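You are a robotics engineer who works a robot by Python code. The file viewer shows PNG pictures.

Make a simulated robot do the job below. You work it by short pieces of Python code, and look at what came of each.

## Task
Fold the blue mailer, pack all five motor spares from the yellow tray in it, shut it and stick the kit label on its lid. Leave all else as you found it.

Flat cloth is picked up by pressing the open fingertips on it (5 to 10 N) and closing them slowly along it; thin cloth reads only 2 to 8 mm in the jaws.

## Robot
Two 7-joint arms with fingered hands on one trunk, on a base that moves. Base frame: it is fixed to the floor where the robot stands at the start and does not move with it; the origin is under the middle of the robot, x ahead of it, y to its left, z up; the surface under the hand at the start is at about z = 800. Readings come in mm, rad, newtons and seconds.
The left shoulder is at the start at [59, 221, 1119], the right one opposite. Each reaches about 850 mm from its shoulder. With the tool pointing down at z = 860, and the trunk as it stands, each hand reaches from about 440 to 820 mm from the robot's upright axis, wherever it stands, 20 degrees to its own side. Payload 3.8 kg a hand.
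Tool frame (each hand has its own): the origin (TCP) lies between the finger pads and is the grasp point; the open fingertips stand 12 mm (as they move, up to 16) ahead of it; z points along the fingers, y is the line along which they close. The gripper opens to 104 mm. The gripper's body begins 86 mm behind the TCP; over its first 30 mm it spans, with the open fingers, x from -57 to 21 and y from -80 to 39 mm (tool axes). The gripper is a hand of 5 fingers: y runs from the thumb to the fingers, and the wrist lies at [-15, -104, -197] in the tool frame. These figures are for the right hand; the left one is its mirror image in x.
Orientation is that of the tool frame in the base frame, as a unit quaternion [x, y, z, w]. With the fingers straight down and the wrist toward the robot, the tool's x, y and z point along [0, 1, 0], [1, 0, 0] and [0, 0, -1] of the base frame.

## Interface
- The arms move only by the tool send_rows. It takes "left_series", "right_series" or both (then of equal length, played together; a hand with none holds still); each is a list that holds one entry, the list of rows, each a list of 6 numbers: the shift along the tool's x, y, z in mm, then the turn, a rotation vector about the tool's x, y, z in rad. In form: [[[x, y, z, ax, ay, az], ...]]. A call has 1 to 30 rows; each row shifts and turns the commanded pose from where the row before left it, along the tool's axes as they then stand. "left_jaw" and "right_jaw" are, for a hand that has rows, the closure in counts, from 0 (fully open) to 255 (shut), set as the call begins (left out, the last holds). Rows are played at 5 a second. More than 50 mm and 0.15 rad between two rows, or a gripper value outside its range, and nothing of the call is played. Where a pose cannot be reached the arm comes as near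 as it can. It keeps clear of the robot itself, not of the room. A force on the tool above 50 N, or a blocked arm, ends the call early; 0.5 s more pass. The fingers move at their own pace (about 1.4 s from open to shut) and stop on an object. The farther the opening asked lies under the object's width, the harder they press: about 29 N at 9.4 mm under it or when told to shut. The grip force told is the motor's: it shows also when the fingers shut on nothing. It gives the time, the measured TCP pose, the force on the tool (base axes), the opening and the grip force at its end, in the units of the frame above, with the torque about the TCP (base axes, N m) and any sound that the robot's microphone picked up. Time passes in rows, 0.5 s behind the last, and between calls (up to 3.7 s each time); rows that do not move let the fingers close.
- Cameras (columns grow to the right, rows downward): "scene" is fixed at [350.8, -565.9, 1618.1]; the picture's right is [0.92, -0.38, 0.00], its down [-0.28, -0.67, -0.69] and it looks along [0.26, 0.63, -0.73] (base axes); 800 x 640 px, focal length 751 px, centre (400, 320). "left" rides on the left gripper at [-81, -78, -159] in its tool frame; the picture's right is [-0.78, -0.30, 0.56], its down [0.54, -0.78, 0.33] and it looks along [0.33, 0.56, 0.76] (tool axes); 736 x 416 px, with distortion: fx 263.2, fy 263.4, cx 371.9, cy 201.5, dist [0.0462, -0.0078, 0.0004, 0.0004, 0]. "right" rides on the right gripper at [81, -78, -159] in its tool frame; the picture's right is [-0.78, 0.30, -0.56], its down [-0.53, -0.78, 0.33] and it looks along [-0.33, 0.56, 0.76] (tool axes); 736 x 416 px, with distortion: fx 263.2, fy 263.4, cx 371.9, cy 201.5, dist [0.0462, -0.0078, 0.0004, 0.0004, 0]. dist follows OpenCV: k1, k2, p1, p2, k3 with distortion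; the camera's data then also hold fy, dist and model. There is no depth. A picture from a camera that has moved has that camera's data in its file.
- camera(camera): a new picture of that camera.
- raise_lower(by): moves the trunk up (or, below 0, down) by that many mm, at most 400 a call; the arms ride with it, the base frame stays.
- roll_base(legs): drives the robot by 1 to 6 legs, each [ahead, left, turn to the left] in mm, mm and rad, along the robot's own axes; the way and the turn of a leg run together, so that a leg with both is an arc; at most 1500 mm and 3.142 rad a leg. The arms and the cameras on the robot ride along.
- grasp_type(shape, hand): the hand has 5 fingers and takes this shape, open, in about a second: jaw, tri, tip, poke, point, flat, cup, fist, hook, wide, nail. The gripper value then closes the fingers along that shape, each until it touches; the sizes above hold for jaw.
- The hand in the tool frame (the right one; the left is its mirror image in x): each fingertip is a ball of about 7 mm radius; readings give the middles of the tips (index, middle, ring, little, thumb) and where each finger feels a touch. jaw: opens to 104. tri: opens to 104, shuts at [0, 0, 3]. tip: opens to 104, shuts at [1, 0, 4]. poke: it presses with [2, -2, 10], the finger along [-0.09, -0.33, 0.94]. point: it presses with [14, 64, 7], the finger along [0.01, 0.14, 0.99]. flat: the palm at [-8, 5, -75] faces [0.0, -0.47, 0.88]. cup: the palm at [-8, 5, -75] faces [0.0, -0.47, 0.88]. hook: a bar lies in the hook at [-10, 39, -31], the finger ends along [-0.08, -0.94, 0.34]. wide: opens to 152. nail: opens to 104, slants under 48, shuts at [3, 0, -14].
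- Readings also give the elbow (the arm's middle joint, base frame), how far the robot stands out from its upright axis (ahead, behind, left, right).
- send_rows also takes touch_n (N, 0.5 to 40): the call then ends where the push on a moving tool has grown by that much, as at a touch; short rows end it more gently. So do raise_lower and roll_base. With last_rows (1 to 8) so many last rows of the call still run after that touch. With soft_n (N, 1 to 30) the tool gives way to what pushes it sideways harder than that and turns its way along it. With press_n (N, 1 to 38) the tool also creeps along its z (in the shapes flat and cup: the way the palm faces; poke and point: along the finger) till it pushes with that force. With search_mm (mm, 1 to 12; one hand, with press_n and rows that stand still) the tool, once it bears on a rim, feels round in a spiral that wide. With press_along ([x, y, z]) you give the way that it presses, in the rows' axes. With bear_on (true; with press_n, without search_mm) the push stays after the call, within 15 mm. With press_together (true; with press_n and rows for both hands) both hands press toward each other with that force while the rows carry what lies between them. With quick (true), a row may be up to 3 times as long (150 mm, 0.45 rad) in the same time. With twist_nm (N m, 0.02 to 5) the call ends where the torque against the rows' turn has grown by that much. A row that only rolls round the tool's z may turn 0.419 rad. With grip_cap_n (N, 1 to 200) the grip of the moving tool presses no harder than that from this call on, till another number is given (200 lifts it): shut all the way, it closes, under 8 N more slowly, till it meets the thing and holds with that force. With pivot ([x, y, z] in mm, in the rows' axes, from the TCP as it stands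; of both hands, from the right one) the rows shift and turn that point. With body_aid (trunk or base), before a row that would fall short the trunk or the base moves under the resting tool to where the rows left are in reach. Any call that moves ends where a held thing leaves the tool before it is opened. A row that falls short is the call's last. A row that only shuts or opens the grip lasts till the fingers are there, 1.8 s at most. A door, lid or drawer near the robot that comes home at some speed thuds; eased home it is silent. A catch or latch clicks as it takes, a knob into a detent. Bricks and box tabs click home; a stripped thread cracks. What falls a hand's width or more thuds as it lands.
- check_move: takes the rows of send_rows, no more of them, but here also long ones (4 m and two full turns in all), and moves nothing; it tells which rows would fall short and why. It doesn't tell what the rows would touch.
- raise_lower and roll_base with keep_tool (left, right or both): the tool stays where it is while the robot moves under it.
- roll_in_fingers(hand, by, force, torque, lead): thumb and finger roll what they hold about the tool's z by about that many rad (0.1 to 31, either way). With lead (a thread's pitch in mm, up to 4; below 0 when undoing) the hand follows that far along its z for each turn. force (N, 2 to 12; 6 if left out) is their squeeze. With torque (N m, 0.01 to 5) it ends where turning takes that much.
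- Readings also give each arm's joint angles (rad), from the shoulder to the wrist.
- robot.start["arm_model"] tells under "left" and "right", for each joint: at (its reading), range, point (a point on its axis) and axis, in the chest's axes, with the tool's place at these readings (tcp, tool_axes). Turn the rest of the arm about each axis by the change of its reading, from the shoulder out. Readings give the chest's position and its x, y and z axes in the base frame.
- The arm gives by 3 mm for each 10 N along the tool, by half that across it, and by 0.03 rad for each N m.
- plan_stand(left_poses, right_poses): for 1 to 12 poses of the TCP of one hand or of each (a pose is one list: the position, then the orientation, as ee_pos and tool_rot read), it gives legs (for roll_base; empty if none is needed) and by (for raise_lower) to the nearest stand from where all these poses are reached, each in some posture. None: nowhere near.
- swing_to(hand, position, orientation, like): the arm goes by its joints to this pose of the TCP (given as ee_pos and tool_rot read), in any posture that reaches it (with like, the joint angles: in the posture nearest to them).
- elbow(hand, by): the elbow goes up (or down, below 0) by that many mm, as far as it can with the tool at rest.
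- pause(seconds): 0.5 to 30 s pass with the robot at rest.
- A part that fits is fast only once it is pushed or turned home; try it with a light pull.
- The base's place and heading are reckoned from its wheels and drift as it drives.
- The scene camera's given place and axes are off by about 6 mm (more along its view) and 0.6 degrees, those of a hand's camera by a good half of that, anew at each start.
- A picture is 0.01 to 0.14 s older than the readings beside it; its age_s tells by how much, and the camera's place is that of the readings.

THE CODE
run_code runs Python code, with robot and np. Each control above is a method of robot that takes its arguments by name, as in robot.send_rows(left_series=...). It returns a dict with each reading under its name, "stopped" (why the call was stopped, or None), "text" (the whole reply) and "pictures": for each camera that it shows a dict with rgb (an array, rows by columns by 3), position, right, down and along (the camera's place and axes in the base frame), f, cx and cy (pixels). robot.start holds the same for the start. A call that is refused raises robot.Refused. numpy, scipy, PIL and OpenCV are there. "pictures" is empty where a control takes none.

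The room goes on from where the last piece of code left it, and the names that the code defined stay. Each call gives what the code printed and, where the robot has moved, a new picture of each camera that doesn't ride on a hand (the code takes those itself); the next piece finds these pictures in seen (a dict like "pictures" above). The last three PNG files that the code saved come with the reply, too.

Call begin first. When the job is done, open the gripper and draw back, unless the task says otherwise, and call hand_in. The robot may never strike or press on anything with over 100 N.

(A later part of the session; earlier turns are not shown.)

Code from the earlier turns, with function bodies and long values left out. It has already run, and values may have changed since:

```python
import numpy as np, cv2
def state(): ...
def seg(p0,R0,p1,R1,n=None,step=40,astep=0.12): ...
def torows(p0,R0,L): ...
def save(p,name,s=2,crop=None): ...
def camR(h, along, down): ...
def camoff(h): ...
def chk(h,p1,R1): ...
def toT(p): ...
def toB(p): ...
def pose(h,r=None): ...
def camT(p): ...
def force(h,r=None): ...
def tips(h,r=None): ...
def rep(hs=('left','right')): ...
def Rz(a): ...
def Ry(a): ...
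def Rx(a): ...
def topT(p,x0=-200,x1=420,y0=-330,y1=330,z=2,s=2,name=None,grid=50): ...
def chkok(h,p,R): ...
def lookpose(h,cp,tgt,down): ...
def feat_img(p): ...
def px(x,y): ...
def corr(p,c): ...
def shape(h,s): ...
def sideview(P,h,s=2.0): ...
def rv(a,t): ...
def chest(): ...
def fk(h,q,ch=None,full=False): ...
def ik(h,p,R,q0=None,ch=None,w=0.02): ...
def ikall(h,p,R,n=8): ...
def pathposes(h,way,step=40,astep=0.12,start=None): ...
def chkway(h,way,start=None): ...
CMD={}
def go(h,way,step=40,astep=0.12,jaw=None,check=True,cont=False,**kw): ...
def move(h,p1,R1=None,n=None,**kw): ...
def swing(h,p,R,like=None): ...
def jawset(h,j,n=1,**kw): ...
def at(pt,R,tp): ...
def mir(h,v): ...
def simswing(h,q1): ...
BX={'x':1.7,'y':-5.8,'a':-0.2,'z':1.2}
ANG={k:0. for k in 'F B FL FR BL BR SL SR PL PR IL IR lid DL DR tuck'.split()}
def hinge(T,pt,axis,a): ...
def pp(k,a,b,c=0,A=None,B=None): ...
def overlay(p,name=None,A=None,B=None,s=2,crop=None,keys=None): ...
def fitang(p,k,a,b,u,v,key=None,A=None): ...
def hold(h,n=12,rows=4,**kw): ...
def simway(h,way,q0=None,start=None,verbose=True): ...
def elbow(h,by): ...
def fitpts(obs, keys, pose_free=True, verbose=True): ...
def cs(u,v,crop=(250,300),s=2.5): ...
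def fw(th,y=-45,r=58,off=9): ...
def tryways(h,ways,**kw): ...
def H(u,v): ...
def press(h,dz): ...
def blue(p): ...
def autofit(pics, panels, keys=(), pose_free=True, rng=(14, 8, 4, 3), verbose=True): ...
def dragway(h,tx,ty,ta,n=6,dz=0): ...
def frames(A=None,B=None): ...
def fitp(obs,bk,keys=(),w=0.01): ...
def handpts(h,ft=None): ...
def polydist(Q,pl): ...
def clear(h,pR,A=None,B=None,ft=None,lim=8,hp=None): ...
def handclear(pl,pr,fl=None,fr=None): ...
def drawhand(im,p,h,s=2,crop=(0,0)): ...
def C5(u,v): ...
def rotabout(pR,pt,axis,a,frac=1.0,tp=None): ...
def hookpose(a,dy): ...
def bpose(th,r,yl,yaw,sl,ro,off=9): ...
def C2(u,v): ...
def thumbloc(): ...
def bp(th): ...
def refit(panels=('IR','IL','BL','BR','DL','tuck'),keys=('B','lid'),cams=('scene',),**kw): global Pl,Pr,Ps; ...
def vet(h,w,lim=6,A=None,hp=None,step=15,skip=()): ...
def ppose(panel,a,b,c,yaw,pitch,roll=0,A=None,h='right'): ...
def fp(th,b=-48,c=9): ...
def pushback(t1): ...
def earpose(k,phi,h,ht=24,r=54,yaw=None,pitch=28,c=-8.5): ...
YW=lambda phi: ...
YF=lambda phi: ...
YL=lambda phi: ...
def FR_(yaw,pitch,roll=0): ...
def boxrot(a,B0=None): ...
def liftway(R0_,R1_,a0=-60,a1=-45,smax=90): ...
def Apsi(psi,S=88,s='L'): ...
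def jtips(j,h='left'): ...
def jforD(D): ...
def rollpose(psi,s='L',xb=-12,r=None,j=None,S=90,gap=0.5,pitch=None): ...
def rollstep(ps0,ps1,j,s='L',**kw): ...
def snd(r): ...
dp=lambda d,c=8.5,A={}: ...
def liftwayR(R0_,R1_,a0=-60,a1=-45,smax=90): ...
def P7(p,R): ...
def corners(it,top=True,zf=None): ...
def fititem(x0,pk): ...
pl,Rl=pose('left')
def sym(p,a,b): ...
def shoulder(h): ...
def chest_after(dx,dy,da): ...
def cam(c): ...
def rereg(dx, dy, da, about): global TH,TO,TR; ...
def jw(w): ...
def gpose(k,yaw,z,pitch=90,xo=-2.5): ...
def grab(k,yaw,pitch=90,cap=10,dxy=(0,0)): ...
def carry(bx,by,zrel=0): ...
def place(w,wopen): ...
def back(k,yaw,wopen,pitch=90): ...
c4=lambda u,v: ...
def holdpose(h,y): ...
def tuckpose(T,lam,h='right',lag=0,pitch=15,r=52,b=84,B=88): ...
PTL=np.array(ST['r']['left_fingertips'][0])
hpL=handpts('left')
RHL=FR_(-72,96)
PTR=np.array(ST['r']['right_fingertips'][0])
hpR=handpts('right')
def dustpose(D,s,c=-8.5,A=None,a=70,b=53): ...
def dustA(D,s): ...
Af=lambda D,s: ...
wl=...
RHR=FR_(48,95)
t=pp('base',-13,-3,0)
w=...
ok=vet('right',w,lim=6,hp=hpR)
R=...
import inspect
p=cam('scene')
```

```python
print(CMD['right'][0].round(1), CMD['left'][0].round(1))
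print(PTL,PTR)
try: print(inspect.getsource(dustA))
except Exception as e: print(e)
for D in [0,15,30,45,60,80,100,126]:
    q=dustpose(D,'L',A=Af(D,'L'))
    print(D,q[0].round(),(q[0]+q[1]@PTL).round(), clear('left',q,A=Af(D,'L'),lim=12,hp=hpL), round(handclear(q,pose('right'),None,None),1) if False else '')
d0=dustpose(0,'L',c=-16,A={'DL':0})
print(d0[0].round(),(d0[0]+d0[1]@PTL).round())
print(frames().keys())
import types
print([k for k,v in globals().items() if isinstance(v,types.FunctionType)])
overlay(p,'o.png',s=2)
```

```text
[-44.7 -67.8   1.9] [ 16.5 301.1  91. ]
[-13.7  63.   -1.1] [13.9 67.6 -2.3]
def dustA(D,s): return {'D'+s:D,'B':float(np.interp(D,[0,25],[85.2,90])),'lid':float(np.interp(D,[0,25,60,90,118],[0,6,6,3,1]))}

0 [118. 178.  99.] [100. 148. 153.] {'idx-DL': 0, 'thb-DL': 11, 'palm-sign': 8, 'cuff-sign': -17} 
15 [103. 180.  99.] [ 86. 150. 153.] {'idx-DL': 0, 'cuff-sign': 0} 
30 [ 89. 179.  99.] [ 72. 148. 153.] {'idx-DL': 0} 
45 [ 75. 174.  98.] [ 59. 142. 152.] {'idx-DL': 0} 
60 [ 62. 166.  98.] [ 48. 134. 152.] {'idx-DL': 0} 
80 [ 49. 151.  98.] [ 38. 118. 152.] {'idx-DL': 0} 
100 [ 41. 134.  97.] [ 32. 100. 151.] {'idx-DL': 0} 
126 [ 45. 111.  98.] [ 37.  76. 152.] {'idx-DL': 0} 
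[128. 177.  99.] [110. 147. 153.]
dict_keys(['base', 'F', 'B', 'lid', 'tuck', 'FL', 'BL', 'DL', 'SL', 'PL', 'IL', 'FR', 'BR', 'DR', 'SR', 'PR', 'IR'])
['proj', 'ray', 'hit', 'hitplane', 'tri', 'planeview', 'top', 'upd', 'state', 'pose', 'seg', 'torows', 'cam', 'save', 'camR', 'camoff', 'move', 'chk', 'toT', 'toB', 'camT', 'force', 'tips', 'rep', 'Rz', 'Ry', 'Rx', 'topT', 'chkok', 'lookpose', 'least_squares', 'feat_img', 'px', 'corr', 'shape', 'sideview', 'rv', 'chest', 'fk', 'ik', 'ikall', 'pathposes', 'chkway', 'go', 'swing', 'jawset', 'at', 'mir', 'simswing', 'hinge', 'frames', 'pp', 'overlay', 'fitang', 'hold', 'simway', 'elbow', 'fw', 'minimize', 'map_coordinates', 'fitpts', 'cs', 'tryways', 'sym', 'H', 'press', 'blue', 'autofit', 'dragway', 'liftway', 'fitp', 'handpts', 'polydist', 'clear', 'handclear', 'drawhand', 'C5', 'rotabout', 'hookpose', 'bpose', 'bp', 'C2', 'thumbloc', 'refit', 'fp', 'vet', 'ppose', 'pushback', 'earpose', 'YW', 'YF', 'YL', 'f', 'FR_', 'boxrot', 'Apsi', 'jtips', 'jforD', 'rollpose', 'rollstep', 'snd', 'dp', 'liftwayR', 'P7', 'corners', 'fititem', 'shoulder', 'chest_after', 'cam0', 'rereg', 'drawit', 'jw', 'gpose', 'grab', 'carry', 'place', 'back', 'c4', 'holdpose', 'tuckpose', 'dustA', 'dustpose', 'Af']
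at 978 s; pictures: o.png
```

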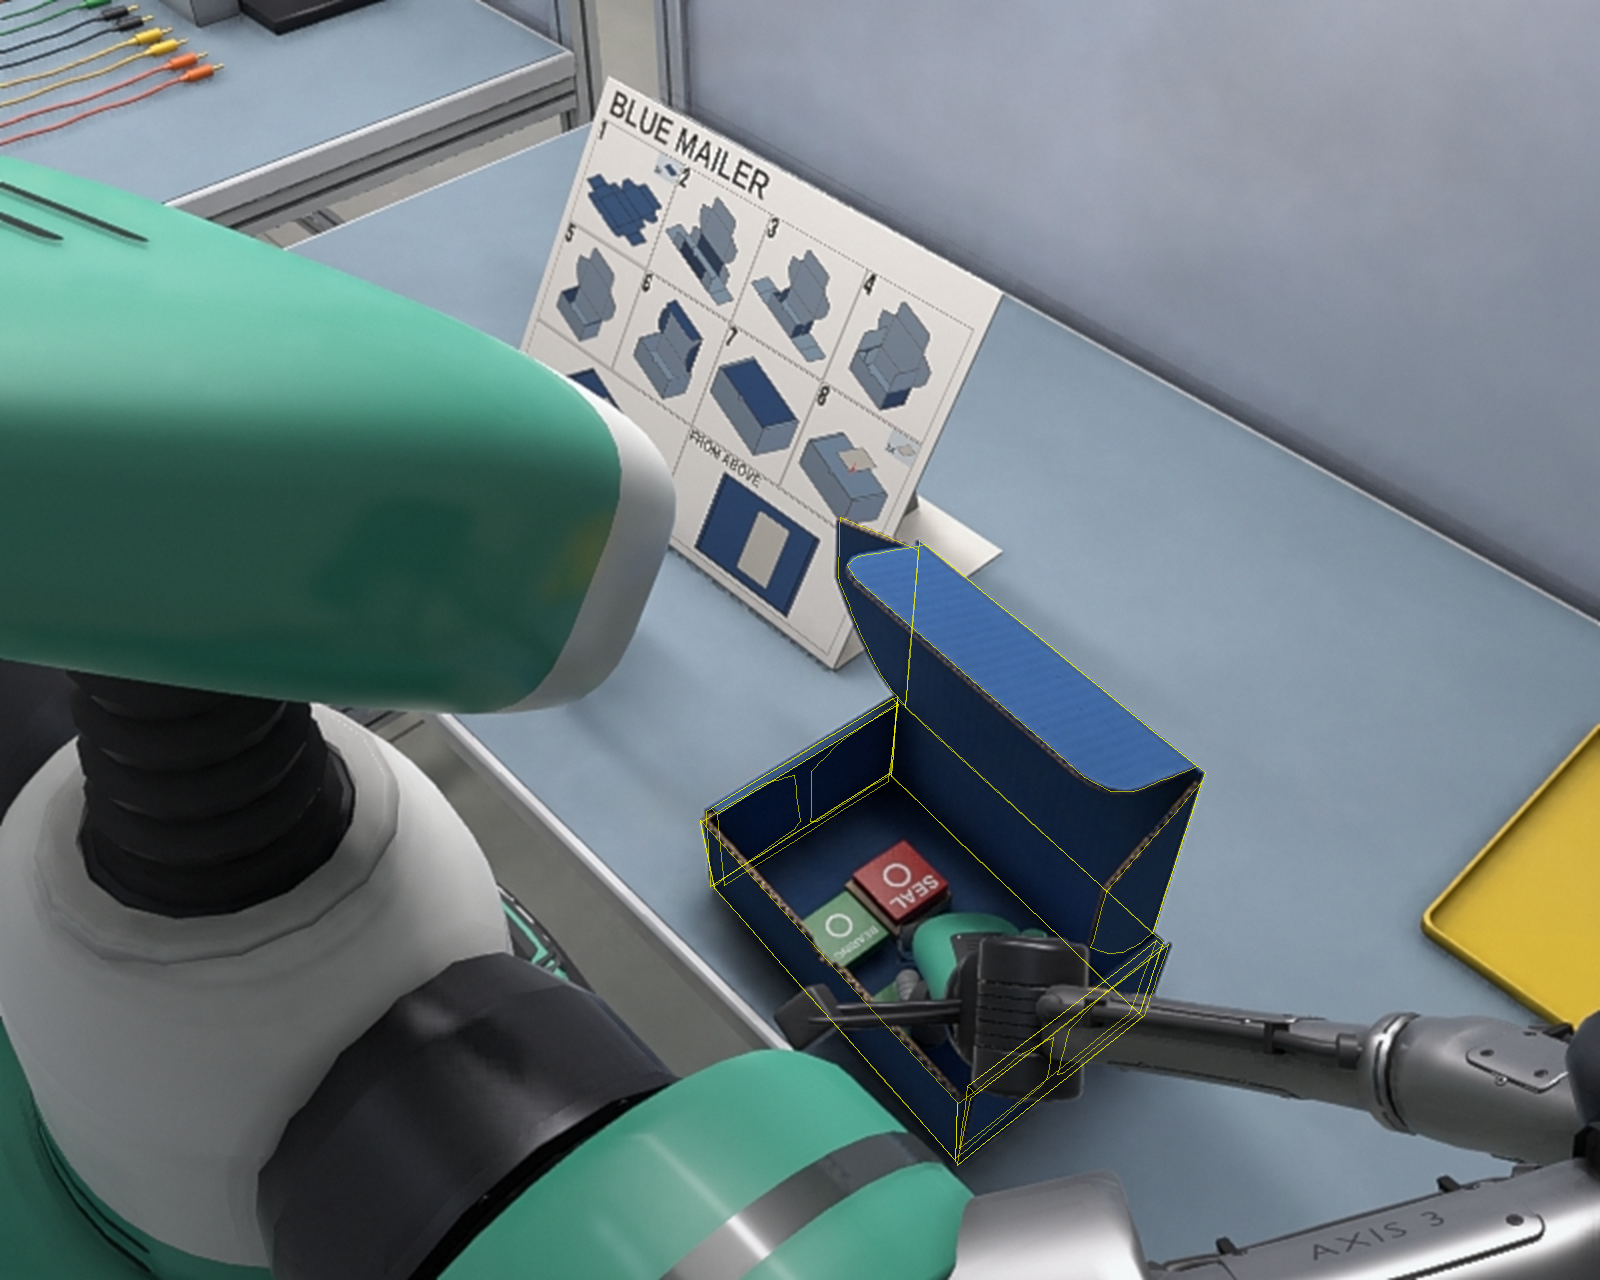

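```python
def dustL(D,c=-8.5,A=None,a=70,b=56,y0=82,pit=32):
    A=A or AL(D)
    yaw=BX['a']-float(np.interp(D,[0,50,108],[y0,y0,75]))
    return at(pp('DL',a,b,c,A=A),FR_(yaw,pit),PTL)
def AL(D): return {'DL':D,'B':float(np.interp(D,[0,25],[90.5,91])),'lid':float(np.interp(D,[0,25,60,100,126],[0,6,6,1.5,0.5]))}
for y0 in [88,84,80,76]:
    for pit in [32,42]:
        q=dustL(0,c=-16,y0=y0,pit=pit)
        print(y0,pit,q[0].round(),clear('left',q,A=AL(0),lim=40,hp=hpL))
print({k:(np.array(v[0]).round().tolist() if isinstance(v,(list,tuple)) else v) for k,v in hpL.items()} if isinstance(hpL,dict) else hpL[:50])
```

```text
4],
       [ -10.3582913 ,  -13.79558534,  -68.29977105],
       [ -11.22994955,  -11.75470241,  -61.95972526],
       [ -12.10160781,   -9.71381947,  -55.61967948],
       [ -12.10160781,   -9.71381947,  -55.61967948],
       [ -13.01312262,   -5.61031049,  -50.52767011],
       [ -13.92463742,   -1.5068015 ,  -45.43566074],
       [ -14.83615222,    2.59670749,  -40.34365137],
       [ -15.74766703,    6.70021647,  -35.251642  ],
       [ -16.65918183,   10.80372546,  -30.15963263],
       [ -16.65918183,   10.80372546,  -30.15963263],
       [ -17.43945455,   18.33581697,  -28.93975508],
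       [ -18.21972728,   25.86790849,  -27.71987754],
       [ -19.        ,   33.4       ,  -26.5       ],
       [  -0.        ,  -50.        , -118.        ],
       [  -0.42857143,  -44.28571429, -115.28571429],
       [  -0.85714286,  -38.57142857, -112.57142857],
       [  -1.28571429,  -32.85714286, -109.85714286],
       [  -1.71428571,  -27.14285714, -107.14285714],
       [  -2.14285714,  -21.42857143, -104.42857143],
       [  -2.57142857,  -15.71428571, -101.71428571],
       [  -3.        ,  -10.        ,  -99.        ],
       [  -3.42857143,   -4.28571429,  -96.28571429],
       [  -3.85714286,    1.42857143,  -93.57142857],
       [  -4.28571429,    7.14285714,  -90.85714286],
       [  -4.71428571,   12.85714286,  -88.14285714],
       [  -5.14285714,   18.57142857,  -85.42857143],
       [  -5.57142857,   24.28571429,  -82.71428571],
       [  -6.        ,   30.        ,  -80.        ],
       [  18.        ,  -50.        , -118.        ],
       [  17.6       ,  -44.53333333, -115.26666667],
       [  17.2       ,  -39.06666667, -112.53333333],
       [  16.8       ,  -33.6       , -109.8       ],
       [  16.4       ,  -28.13333333, -107.06666667],
       [  16.        ,  -22.66666667, -104.33333333],
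       [  15.6       ,  -17.2       , -101.6       ],
       [  15.2       ,  -11.73333333,  -98.86666667],
       [  14.8       ,   -6.26666667,  -96.13333333],
       [  14.4       ,   -0.8       ,  -93.4       ],
       [  14.        ,    4.66666667,  -90.66666667],
       [  13.6       ,   10.13333333,  -87.93333333],
       [  13.2       ,   15.6       ,  -85.2       ],
       [  12.8       ,   21.06666667,  -82.46666667],
       [  12.4       ,   26.53333333,  -79.73333333],
       [  12.        ,   32.        ,  -77.        ],
       [  35.        ,  -48.        , -115.        ],
       [  34.64285714,  -42.42857143, -112.42857143],
       [  34.28571429,  -36.85714286, -109.85714286],
       [  33.92857143,  -31.28571429, -107.28571429],
       [  33.57142857,  -25.71428571, -104.71428571],
       [  33.21428571,  -20.14285714, -102.14285714],
       [  32.85714286,  -14.57142857,  -99.57142857],
       [  32.5       ,   -9.        ,  -97.        ],
       [  32.14285714,   -3.42857143,  -94.42857143],
       [  31.78571429,    2.14285714,  -91.85714286],
       [  31.42857143,    7.71428571,  -89.28571429],
       [  31.07142857,   13.28571429,  -86.71428571],
       [  30.71428571,   18.85714286,  -84.14285714],
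       [  30.35714286,   24.42857143,  -81.57142857],
       [  30.        ,   30.        ,  -79.        ],
       [  38.        ,  -45.        , -112.        ],
       [  38.58333333,  -39.58333333, -109.41666667],
       [  39.16666667,  -34.16666667, -106.83333333],
       [  39.75      ,  -28.75      , -104.25      ],
       [  40.33333333,  -23.33333333, -101.66666667],
       [  40.91666667,  -17.91666667,  -99.08333333],
       [  41.5       ,  -12.5       ,  -96.5       ],
       [  42.08333333,   -7.08333333,  -93.91666667],
       [  42.66666667,   -1.66666667,  -91.33333333],
       [  43.25      ,    3.75      ,  -88.75      ],
       [  43.83333333,    9.16666667,  -86.16666667],
       [  44.41666667,   14.58333333,  -83.58333333],
       [  45.        ,   20.        ,  -81.        ],
       [  15.        ,  -66.        , -140.        ],
       [  15.        ,  -69.45454545, -145.18181818],
       [  15.        ,  -72.90909091, -150.36363636],
       [  15.        ,  -76.36363636, -155.54545455],
       [  15.        ,  -79.81818182, -160.72727273],
       [  15.        ,  -83.27272727, -165.90909091],
       [  15.        ,  -86.72727273, -171.09090909],
       [  15.        ,  -90.18181818, -176.27272727],
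       [  15.        ,  -93.63636364, -181.45454545],
       [  15.        ,  -97.09090909, -186.63636364],
       [  15.        , -100.54545455, -191.81818182],
       [  15.        , -104.        , -197.        ],
       [ -84.        ,  -84.        , -168.        ],
       [ -88.        ,  -90.        , -176.        ],
       [ -88.        ,  -90.        , -176.        ],
       [ -81.94117647,  -89.70588235, -175.64705882],
       [ -75.88235294,  -89.41176471, -175.29411765],
       [ -69.82352941,  -89.11764706, -174.94117647],
       [ -63.76470588,  -88.82352941, -174.58823529],
       [ -57.70588235,  -88.52941176, -174.23529412],
       [ -51.64705882,  -88.23529412, -173.88235294],
       [ -45.58823529,  -87.94117647, -173.52941176],
       [ -39.52941176,  -87.64705882, -173.17647059],
       [ -33.47058824,  -87.35294118, -172.82352941],
       [ -27.41176471,  -87.05882353, -172.47058824],
       [ -21.35294118,  -86.76470588, -172.11764706],
       [ -15.29411765,  -86.47058824, -171.76470588],
       [  -9.23529412,  -86.17647059, -171.41176471],
       [  -3.17647059,  -85.88235294, -171.05882353],
       [   2.88235294,  -85.58823529, -170.70588235],
       [   8.94117647,  -85.29411765, -170.35294118],
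       [  15.        ,  -85.        , -170.        ]]), array([10.        ,  9.91666667,  9.83333333,  9.75      ,  9.66666667,
        9.58333333,  9.5       ,  9.5       ,  9.16666667,  8.83333333,
        8.5       ,  8.5       ,  8.        ,  7.5       , 10.        ,
        9.91666667,  9.83333333,  9.75      ,  9.66666667,  9.58333333,
        9.5       ,  9.5       ,  9.25      ,  9.        ,  8.75      ,
        8.5       ,  8.5       ,  8.16666667,  7.83333333,  7.5       ,
       10.        ,  9.91666667,  9.83333333,  9.75      ,  9.66666667,
        9.58333333,  9.5       ,  9.5       ,  9.16666667,  8.83333333,
        8.5       ,  8.5       ,  8.        ,  7.5       , 10.        ,
        9.875     ,  9.75      ,  9.625     ,  9.5       ,  9.5       ,
        9.16666667,  8.83333333,  8.5       ,  8.5       ,  8.        ,
        7.5       , 16.        , 15.42857143, 14.85714286, 14.28571429,
       13.71428571, 13.14285714, 12.57142857, 12.        , 12.        ,
       11.5       , 11.        , 10.5       , 10.        ,  9.5       ,
        9.5       ,  8.83333333,  8.16666667,  7.5       , 15.        ,
       14.85714286, 14.71428571, 14.57142857, 14.42857143, 14.28571429,
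       14.14285714, 14.        , 13.85714286, 13.71428571, 13.57142857,
       13.42857143, 13.28571429, 13.14285714, 13.        , 15.        ,
       14.86666667, 14.73333333, 14.6       , 14.46666667, 14.33333333,
       14.2       , 14.06666667, 13.93333333, 13.8       , 13.66666667,
       13.53333333, 13.4       , 13.26666667, 13.13333333, 13.        ,
       15.        , 14.85714286, 14.71428571, 14.57142857, 14.42857143,
       14.28571429, 14.14285714, 14.        , 13.85714286, 13.71428571,
       13.57142857, 13.42857143, 13.28571429, 13.14285714, 13.        ,
       15.        , 14.83333333, 14.66666667, 14.5       , 14.33333333,
       14.16666667, 14.        , 13.83333333, 13.66666667, 13.5       ,
       13.33333333, 13.16666667, 13.        , 36.        , 36.81818182,
       37.63636364, 38.45454545, 39.27272727, 40.09090909, 40.90909091,
       41.72727273, 42.54545455, 43.36363636, 44.18181818, 45.        ,
       25.        , 25.        , 10.        , 10.        , 10.        ,
       10.        , 10.        , 10.        , 10.        , 10.        ,
       10.        , 10.        , 10.        , 10.        , 10.        ,
       10.        , 10.        , 10.        , 10.        , 10.        ]))
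at 978 s; pictures: none, as the robot has not moved
```

```python
for y0 in [88,84,80,76]:
    for pit in [32,42]:
        q=dustL(0,c=-16,y0=y0,pit=pit)
        print(y0,pit,q[0].round(),clear('left',q,A=AL(0),lim=40,hp=hpL))
print(type(hpL),len(hpL),set(hpL[0]) if not isinstance(hpL[0],np.ndarray) else hpL[0].shape)
```

```text
88 32 [125. 182.  99.] {'idx-DL': 7, 'thb-DL': 15, 'cam-sign': 31, 'palm-sign': 11, 'cuff-sign': -7, 'ring-sign': 32, 'lit-sign': 22}
88 42 [125. 191. 106.] {'idx-DL': 7, 'thb-DL': 16, 'palm-sign': 24, 'cuff-sign': 16, 'ring-sign': 38, 'lit-sign': 29}
84 32 [123. 183.  99.] {'mid-DL': 39, 'idx-DL': 6, 'thb-DL': 14, 'palm-sign': 20, 'cuff-sign': 9, 'ring-sign': 36, 'lit-sign': 27}
84 42 [123. 192. 106.] {'mid-DL': 39, 'idx-DL': 6, 'thb-DL': 14, 'palm-sign': 34, 'cuff-sign': 31, 'lit-sign': 33}
80 32 [120. 184.  99.] {'mid-DL': 37, 'idx-DL': 5, 'thb-DL': 12, 'palm-sign': 29, 'cuff-sign': 24, 'lit-sign': 31}
80 42 [120. 193. 106.] {'mid-DL': 37, 'idx-DL': 5, 'thb-DL': 13, 'lit-sign': 38}
76 32 [118. 184.  99.] {'mid-DL': 35, 'idx-DL': 4, 'thb-DL': 11, 'palm-sign': 39, 'cuff-sign': 40, 'lit-sign': 36}
76 42 [117. 193. 106.] {'mid-DL': 36, 'idx-DL': 4, 'thb-DL': 12}
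<class 'tuple'> 3 {'mid', 'idx', 'cam', 'palm', 'cuff', 'thb', 'ring', 'lit'}
at 978 s; pictures: none, as the robot has not moved
```

```python
def dustL(D,c=-8.5,A=None,a=70,b=56):
    A=A or AL(D)
    yaw=BX['a']-float(np.interp(D,[0,50,108],[80,82,75]));pit=float(np.interp(D,[0,60],[40,32]))
    return at(pp('DL',a,b,c,A=A),FR_(yaw,pit),PTL)
d0=dustL(0,c=-16)
hd=d0[1][:,2].copy();hd[2]=0;hd/=np.linalg.norm(hd)
w=[(d0[0]+np.array([-40,70,10]),d0[1]),(d0[0]+np.array([-4,42,5]),d0[1]),d0]
ok=vet('left',w,lim=15,hp=hpL,A={'DL':0.5})
print(ok)
for D in [15,30,45,60,80,100,126]:
    q=dustL(D); print(D,clear('left',q,A=AL(D),lim=20,hp=hpL))
print(chkway('left',w+[dustL(D) for D in [15,30,45,60,80,100,126]]))
```

```text
[117. 219. 108.] {'idx-DL': 7}
   [118. 205. 106.] {'idx-DL': 5}
   [120. 191. 104.] {'idx-DL': 5, 'thb-DL': 13}
True
15 {'idx-DL': 0, 'thb-DL': 15}
30 {'idx-DL': 0, 'thb-DL': 19}
45 {'idx-DL': 0}
60 {'idx-DL': 0}
80 {'idx-DL': 0}
100 {'idx-DL': 0}
126 {'idx-DL': 0}
(True, 'every row is in reach')
at 978 s; pictures: scene
```

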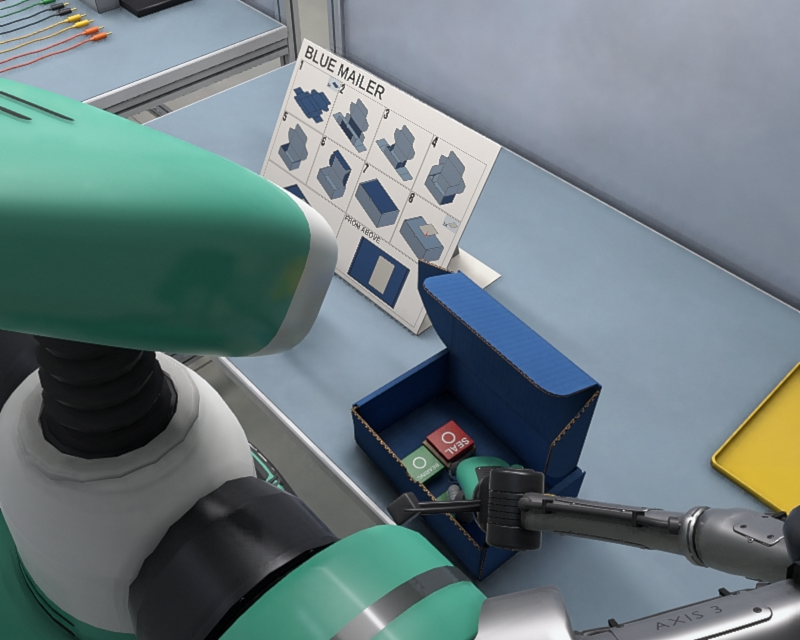

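```python
c=CMD['right']
go('right',[(c[0]+np.array([0,0,-4.]),c[1])],step=2,cont=True)
print(force('right'))
go('left',w[:2],step=30)
go('left',w[2:],step=12,cont=True)
rep()
p=cam('scene'); overlay(p,'o.png',s=3,crop=(250,150,650,500))
pl=cam('left'); overlay(pl,'l.png',s=2)
```

```text
Traceback (most recent call last):
  File "code171", line 2, in <module>
    go('right',[(c[0]+np.array([0,0,-4.]),c[1])],step=2,cont=True)
    ~~^^^^^^^^^^^^^^^^^^^^^^^^^^^^^^^^^^^^^^^^^^^^^^^^^^^^^^^^^^^^
RuntimeError: right hand would fall short: row 1 (row 1: joint 1, 2 at its end (1 is at the shoulder); short by 13.0 mm and 0.017 rad; another posture of the arm reaches the last pose; with body_aid the robot looks for a place from which the rows are in reach)
at 978 s; pictures: scene
```

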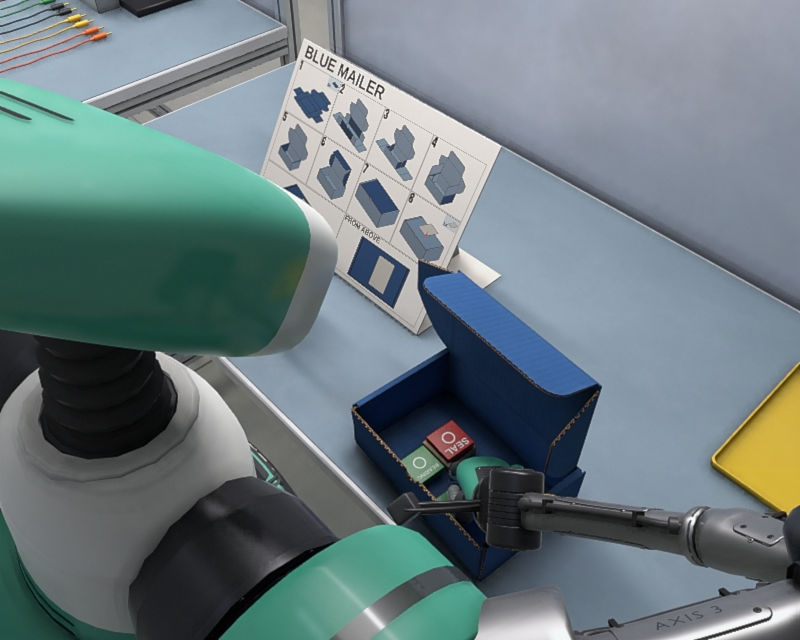

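```python
print(robot.start['arm_model']['right'][0] if isinstance(robot.start['arm_model']['right'],list) else {k:(v if k!='joints' else [j['range'] for j in v]) for k,v in robot.start['arm_model']['right'].items()})
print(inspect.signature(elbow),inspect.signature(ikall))
sol=ikall('right',*pose('right'))
for s in sol: print(s if not isinstance(s,np.ndarray) else s.round(2))
```

```text
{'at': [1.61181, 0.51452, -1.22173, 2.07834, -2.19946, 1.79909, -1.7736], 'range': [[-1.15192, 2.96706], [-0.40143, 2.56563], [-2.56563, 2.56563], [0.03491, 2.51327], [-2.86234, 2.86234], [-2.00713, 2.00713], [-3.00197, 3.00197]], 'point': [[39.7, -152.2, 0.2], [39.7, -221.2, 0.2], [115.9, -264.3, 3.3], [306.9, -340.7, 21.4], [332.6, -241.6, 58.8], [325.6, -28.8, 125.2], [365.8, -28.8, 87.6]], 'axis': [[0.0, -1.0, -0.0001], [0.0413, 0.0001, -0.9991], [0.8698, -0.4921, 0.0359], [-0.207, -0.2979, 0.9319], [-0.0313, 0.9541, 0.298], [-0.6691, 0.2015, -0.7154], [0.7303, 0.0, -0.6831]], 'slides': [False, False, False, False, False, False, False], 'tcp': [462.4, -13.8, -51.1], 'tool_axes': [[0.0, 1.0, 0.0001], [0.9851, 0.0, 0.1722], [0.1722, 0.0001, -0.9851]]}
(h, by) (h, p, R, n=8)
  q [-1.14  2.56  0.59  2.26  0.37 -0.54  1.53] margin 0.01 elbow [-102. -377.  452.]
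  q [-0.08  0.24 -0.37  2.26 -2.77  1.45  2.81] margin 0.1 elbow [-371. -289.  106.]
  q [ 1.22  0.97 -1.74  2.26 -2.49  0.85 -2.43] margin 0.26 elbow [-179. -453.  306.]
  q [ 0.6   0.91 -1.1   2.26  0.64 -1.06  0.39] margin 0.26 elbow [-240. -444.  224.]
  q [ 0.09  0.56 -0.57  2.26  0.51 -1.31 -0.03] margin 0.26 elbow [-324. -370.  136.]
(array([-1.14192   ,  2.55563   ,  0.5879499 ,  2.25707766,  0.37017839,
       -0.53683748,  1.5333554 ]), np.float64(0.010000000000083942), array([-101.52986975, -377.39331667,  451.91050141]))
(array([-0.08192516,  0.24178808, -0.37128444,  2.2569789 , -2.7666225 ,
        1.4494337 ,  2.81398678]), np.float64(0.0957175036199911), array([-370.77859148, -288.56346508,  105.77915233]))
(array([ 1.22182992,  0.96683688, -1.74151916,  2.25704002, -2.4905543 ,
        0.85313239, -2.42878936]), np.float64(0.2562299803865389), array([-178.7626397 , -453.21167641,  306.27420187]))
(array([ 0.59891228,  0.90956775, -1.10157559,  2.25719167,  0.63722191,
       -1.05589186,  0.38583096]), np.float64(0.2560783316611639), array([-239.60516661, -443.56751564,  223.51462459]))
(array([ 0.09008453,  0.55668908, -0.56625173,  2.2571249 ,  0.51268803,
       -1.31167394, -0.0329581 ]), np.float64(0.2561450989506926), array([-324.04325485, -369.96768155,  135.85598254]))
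at 978 s; pictures: none, as the robot has not moved
```

```python
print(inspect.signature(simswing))
P,R=pose('right')
w=[(P+np.array([0,0,100.]),R),(P+np.array([-10,-40,150.]),R),(P+np.array([-10,-190,200.]),R)]
print(vet('right',w,lim=10,hp=hpR))
import io,contextlib
def quiet(f,*a,**k):
    with contextlib.redirect_stdout(io.StringIO()): return f(*a,**k)
sol=ikall('right',*w[-1])
```

```text
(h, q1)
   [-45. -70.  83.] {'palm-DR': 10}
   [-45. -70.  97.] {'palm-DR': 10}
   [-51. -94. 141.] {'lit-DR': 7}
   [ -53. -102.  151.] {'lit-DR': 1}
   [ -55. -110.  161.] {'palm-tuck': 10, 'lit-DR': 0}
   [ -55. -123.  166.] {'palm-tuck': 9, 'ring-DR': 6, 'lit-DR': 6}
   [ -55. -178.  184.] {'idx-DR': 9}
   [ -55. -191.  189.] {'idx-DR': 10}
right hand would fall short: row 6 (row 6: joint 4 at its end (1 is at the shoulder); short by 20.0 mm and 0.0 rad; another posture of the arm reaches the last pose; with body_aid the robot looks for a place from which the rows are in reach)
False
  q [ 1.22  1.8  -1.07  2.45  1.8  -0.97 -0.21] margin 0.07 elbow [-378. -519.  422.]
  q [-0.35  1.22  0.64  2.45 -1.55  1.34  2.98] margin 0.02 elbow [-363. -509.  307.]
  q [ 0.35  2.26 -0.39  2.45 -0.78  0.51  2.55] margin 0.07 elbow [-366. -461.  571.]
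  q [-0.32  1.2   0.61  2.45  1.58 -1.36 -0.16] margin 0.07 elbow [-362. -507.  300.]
at 978 s; pictures: scene
```

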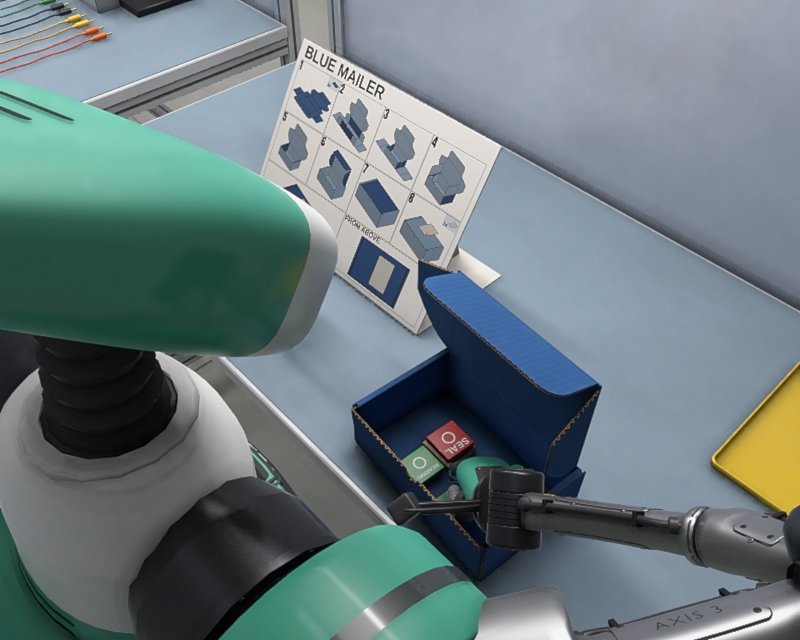

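```python
w=[(d0[0]+np.array([-40,70,10]),d0[1]),(d0[0]+np.array([-4,42,5]),d0[1]),d0]
go('left',w[:2],step=30)
go('left',w[2:],step=12,cont=True)
rep()
p=cam('scene'); overlay(p,'o.png',s=3,crop=(250,150,650,500))
pl=cam('left'); overlay(pl,'l.png',s=2)
```

```text
left p [120.3 191.2 103.2] F [-0.4 -0.4  0.2] w 96.2 g 0.0 q [ 0.56  0.56 -0.18  1.11  2.1  -1.58 -1.59] elb [-204.  363.  182.]
   tips [[109.9, 149.6, 150.4], [125.7, 240.1, 133.8], [140.8, 247.1, 136.0], [152.3, 251.3, 139.2], [102.4, 191.5, 144.8]]
right p [-43.5 -67.5  12.4] F [-0.6  1.3  9.1] w 0.1 g 0.0 q [-1.17  2.52  0.62  2.26  0.4  -0.56  1.48] elb [-105. -384.  442.]
   tips [[-11.9, -11.4, 8.9], [-38.3, -76.5, 69.5], [-27.6, -88.5, 75.3], [-19.4, -97.2, 79.8], [-35.7, -31.3, 37.2]]
    None {'right_touch': [[14.4, 68.3, 4.6], None, None, None, None]}
at 981 s; pictures: scene, o.png, l.png
```

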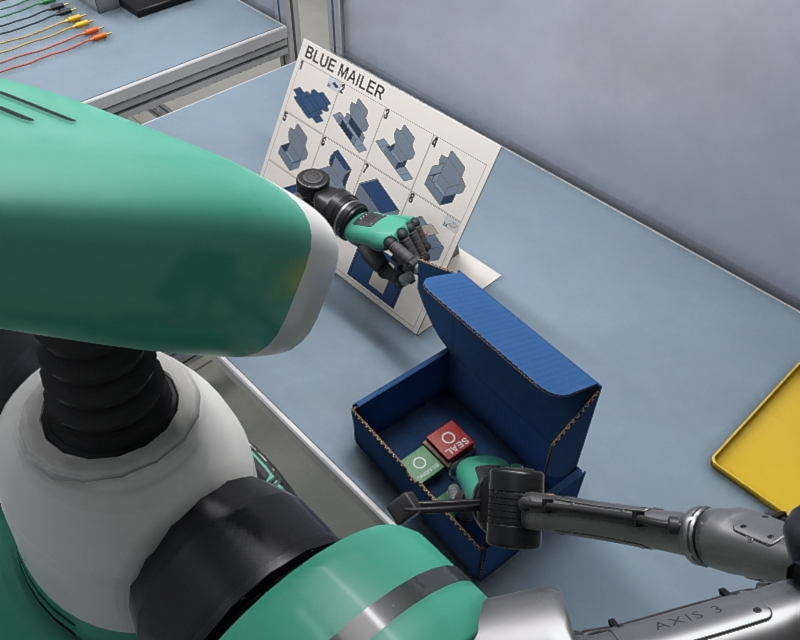

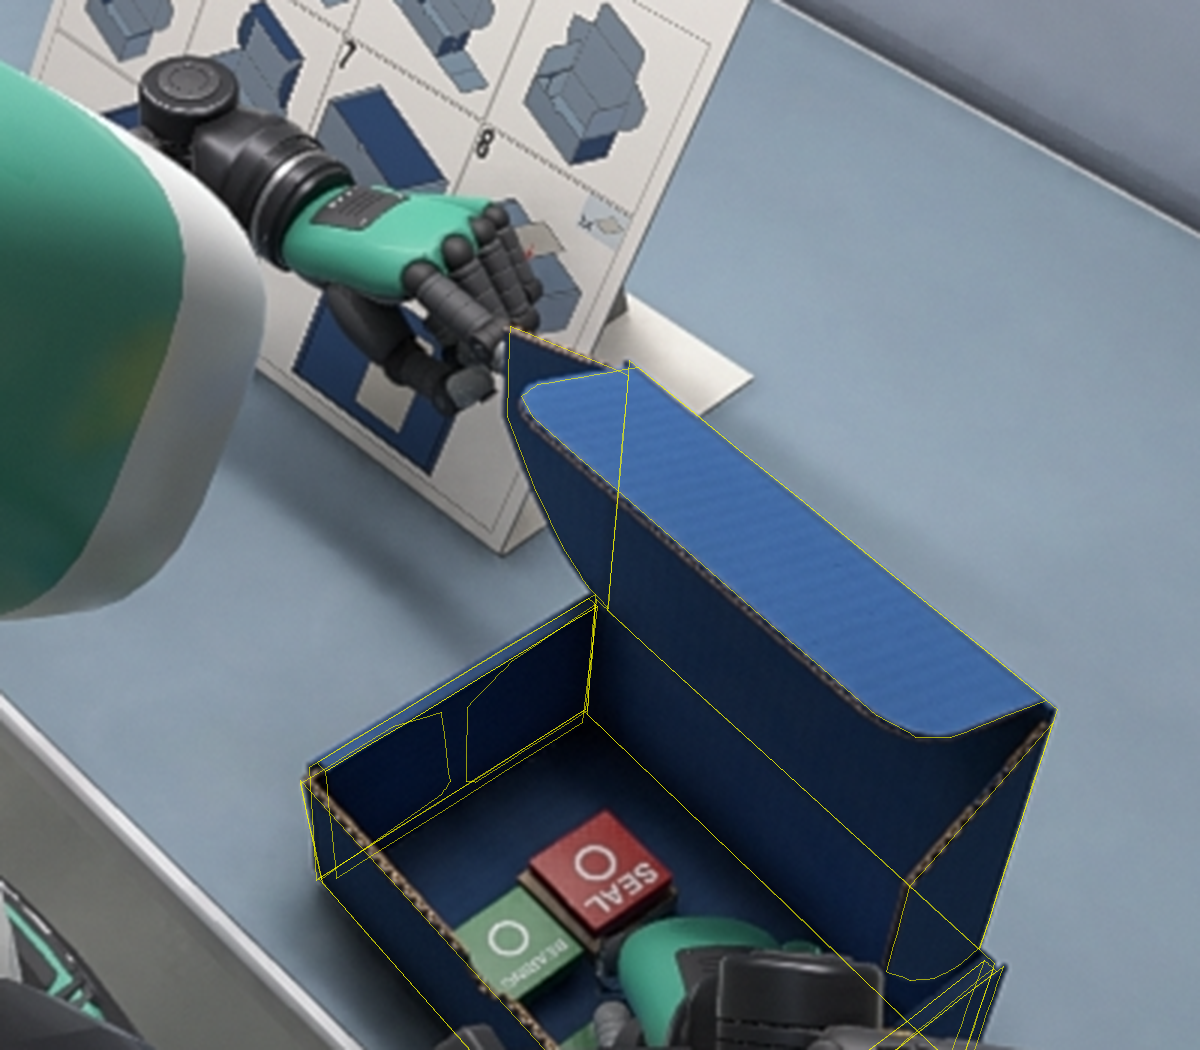

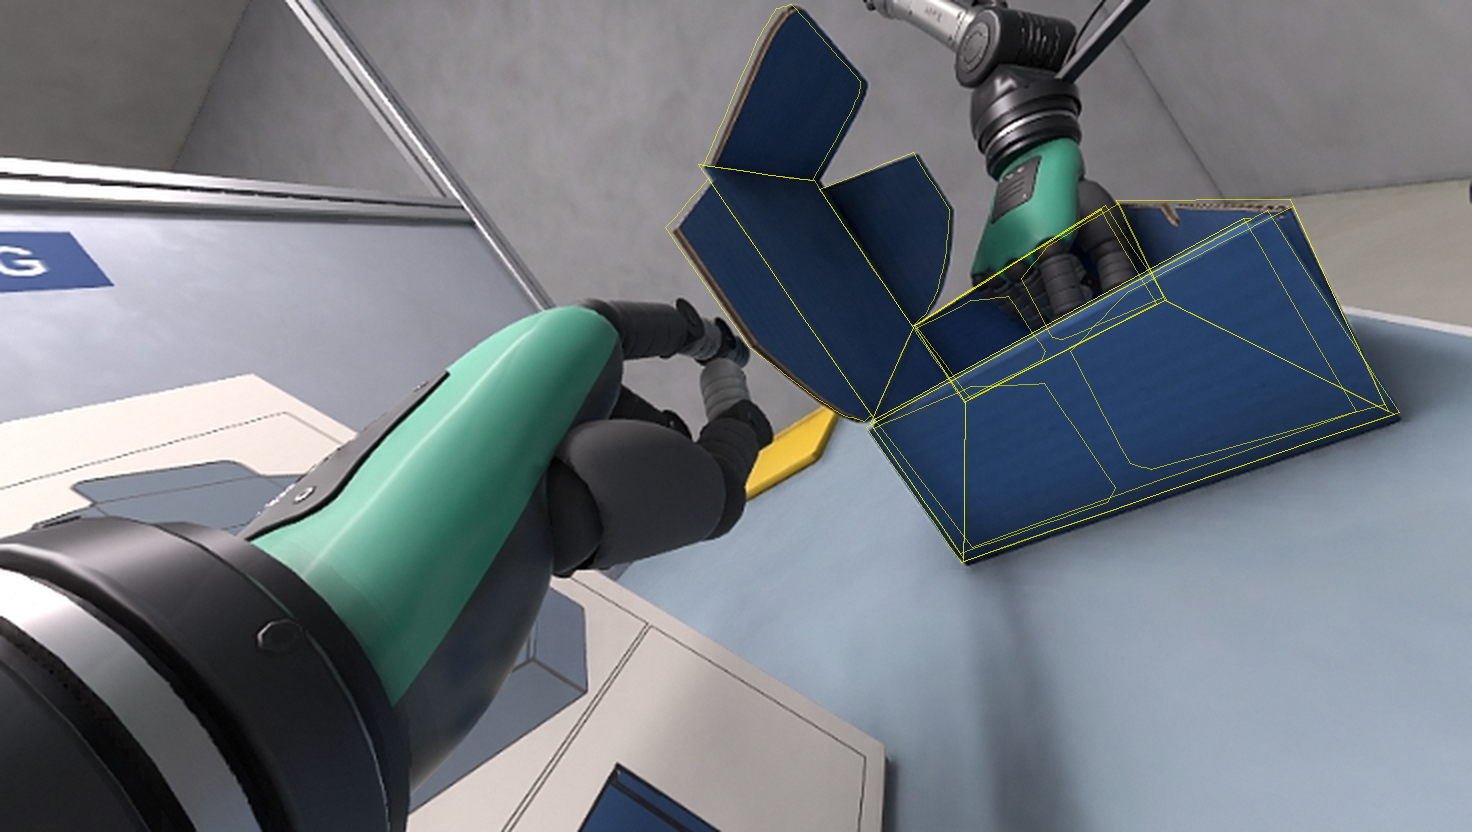

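```python
go('left',[dustL(0,c=-13,b=52)]+[dustL(D,b=52) for D in [5,15,25,35,45]],step=6,cont=True)
rep()
p=cam('scene'); overlay(p,'o.png',A=AL(45),s=3,crop=(250,150,650,600))
pl=cam('left'); overlay(pl,'l.png',A=AL(45),s=2)
```

```text
left p [ 67.8 178.5  94. ] F [ 2.6  1.5 -0.9] w 96.2 g 0.0 q [ 0.34  0.56 -0.09  1.29  2.18 -1.58 -1.6 ] elb [-256.  366.  156.]
   tips [[56.4, 142.6, 144.3], [74.3, 230.2, 119.4], [89.6, 237.0, 120.9], [101.1, 241.3, 123.6], [50.1, 183.4, 135.4]]
right p [-43.7 -67.2  12.4] F [-2.3  0.5  9.2] w 95.9 g 0.1 q [-1.17  2.52  0.62  2.26  0.4  -0.56  1.47] elb [-102. -387.  440.]
   tips [[-12.1, -11.1, 8.9], [-38.2, -76.3, 69.5], [-27.6, -88.3, 75.2], [-19.4, -97.0, 79.7], [-35.8, -31.1, 37.2]]
    None {'left_touch': [[-17.7, 67.1, 5.5], None, None, None, None], 'right_touch': [[14.6, 68.4, 4.8], None, None, None, None]}
at 984 s; pictures: scene, o.png, l.png
```

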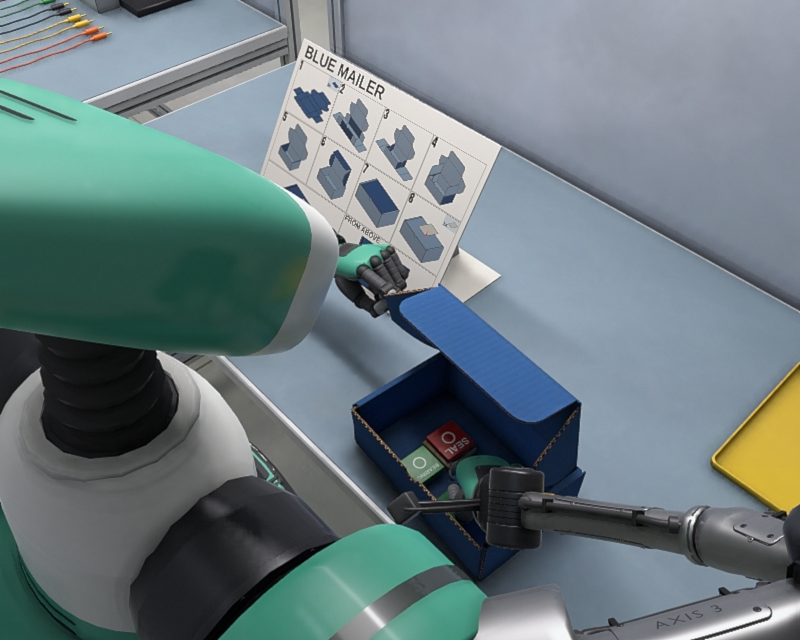

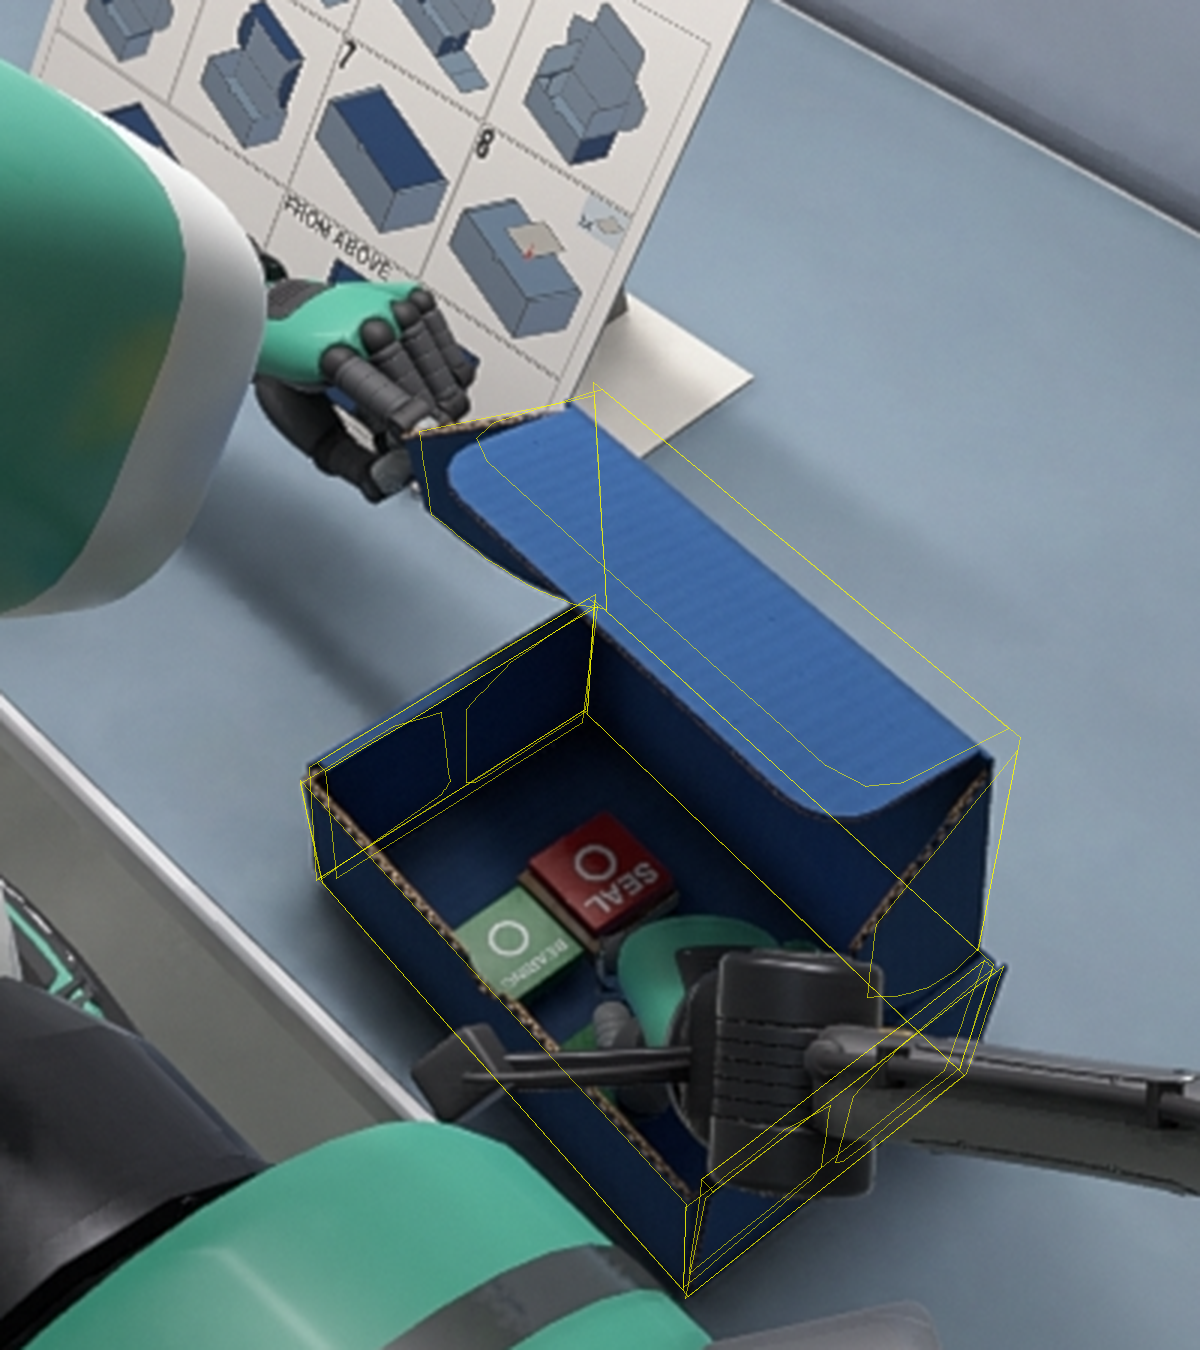

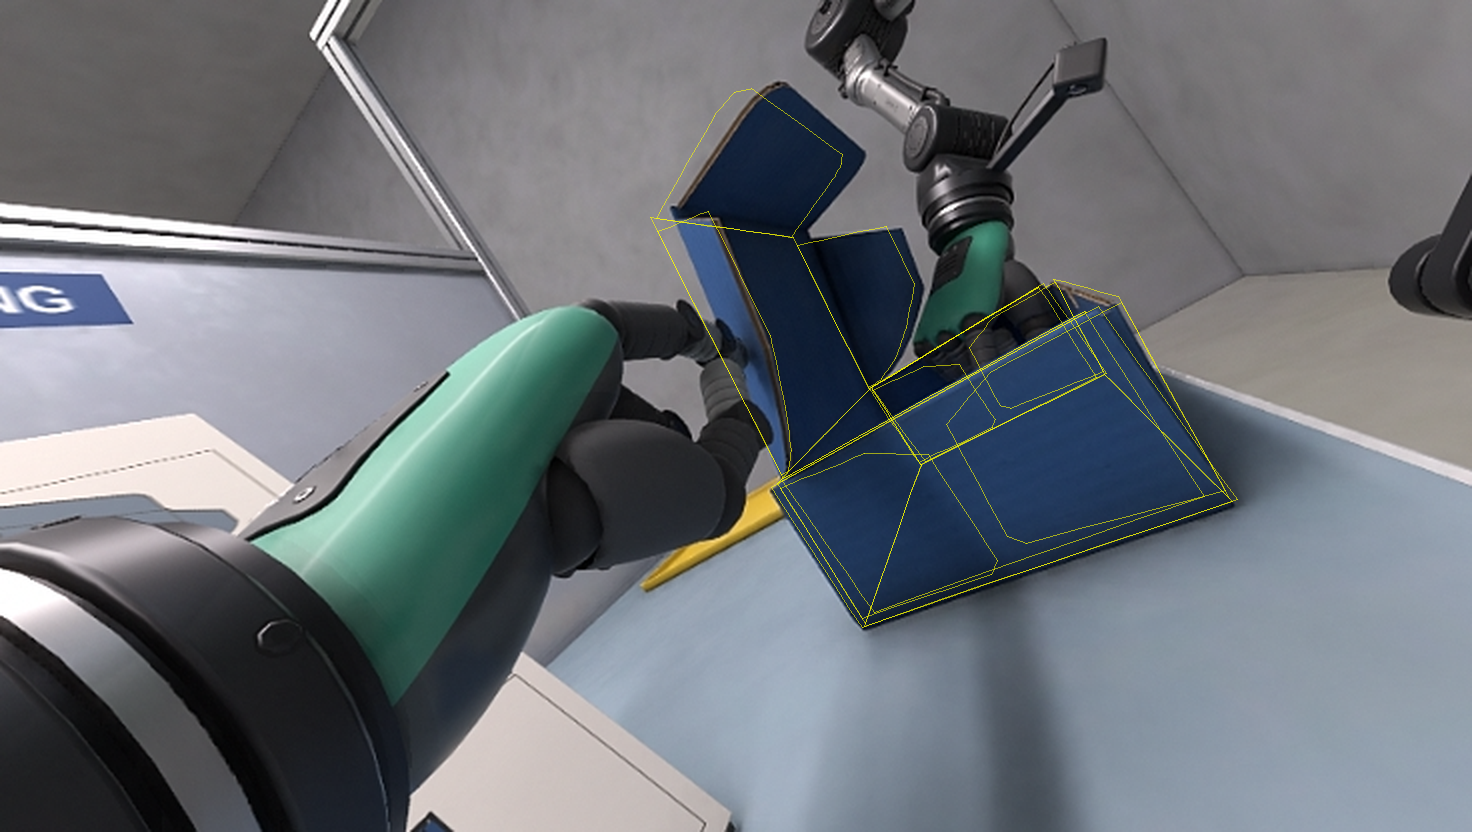

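```python
def AL(D): return {'DL':D,'B':91,'lid':float(np.interp(D,[0,25,45,70,100,126],[0,6,8,9,5,2]))}
go('left',[dustL(D,b=52) for D in [55,65,75,85,95]],step=6,cont=True)
rep()
p=cam('scene'); overlay(p,'o.png',A=AL(95),s=3,crop=(250,200,650,600))
pl=cam('left'); overlay(pl,'l.png',A=AL(95),s=2)
```

```text
left p [ 36.9 141.3  92.6] F [0.3 1.8 0.1] w 96.2 g 0.0 q [ 0.13  0.53 -0.05  1.53  2.19 -1.4  -1.6 ] elb [-307.  356.  140.]
   tips [[27.3, 107.8, 144.2], [38.9, 194.2, 116.2], [53.5, 202.3, 117.6], [64.6, 207.6, 120.2], [18.4, 146.1, 133.6]]
right p [-44.1 -67.5  12.4] F [-0.7 -0.4  8.8] w 0.1 g 0.1 q [-1.17  2.52  0.62  2.26  0.4  -0.56  1.48] elb [-102. -387.  440.]
   tips [[-12.5, -11.4, 8.9], [-38.7, -76.6, 69.5], [-28.0, -88.6, 75.2], [-19.8, -97.2, 79.7], [-36.2, -31.3, 37.2]]
    None {'left_touch': [[-19.1, 66.7, 6.0], None, None, None, None], 'right_touch': [[13.6, 68.3, 4.4], None, None, None, None]}
at 987 s; pictures: scene, o.png, l.png
```

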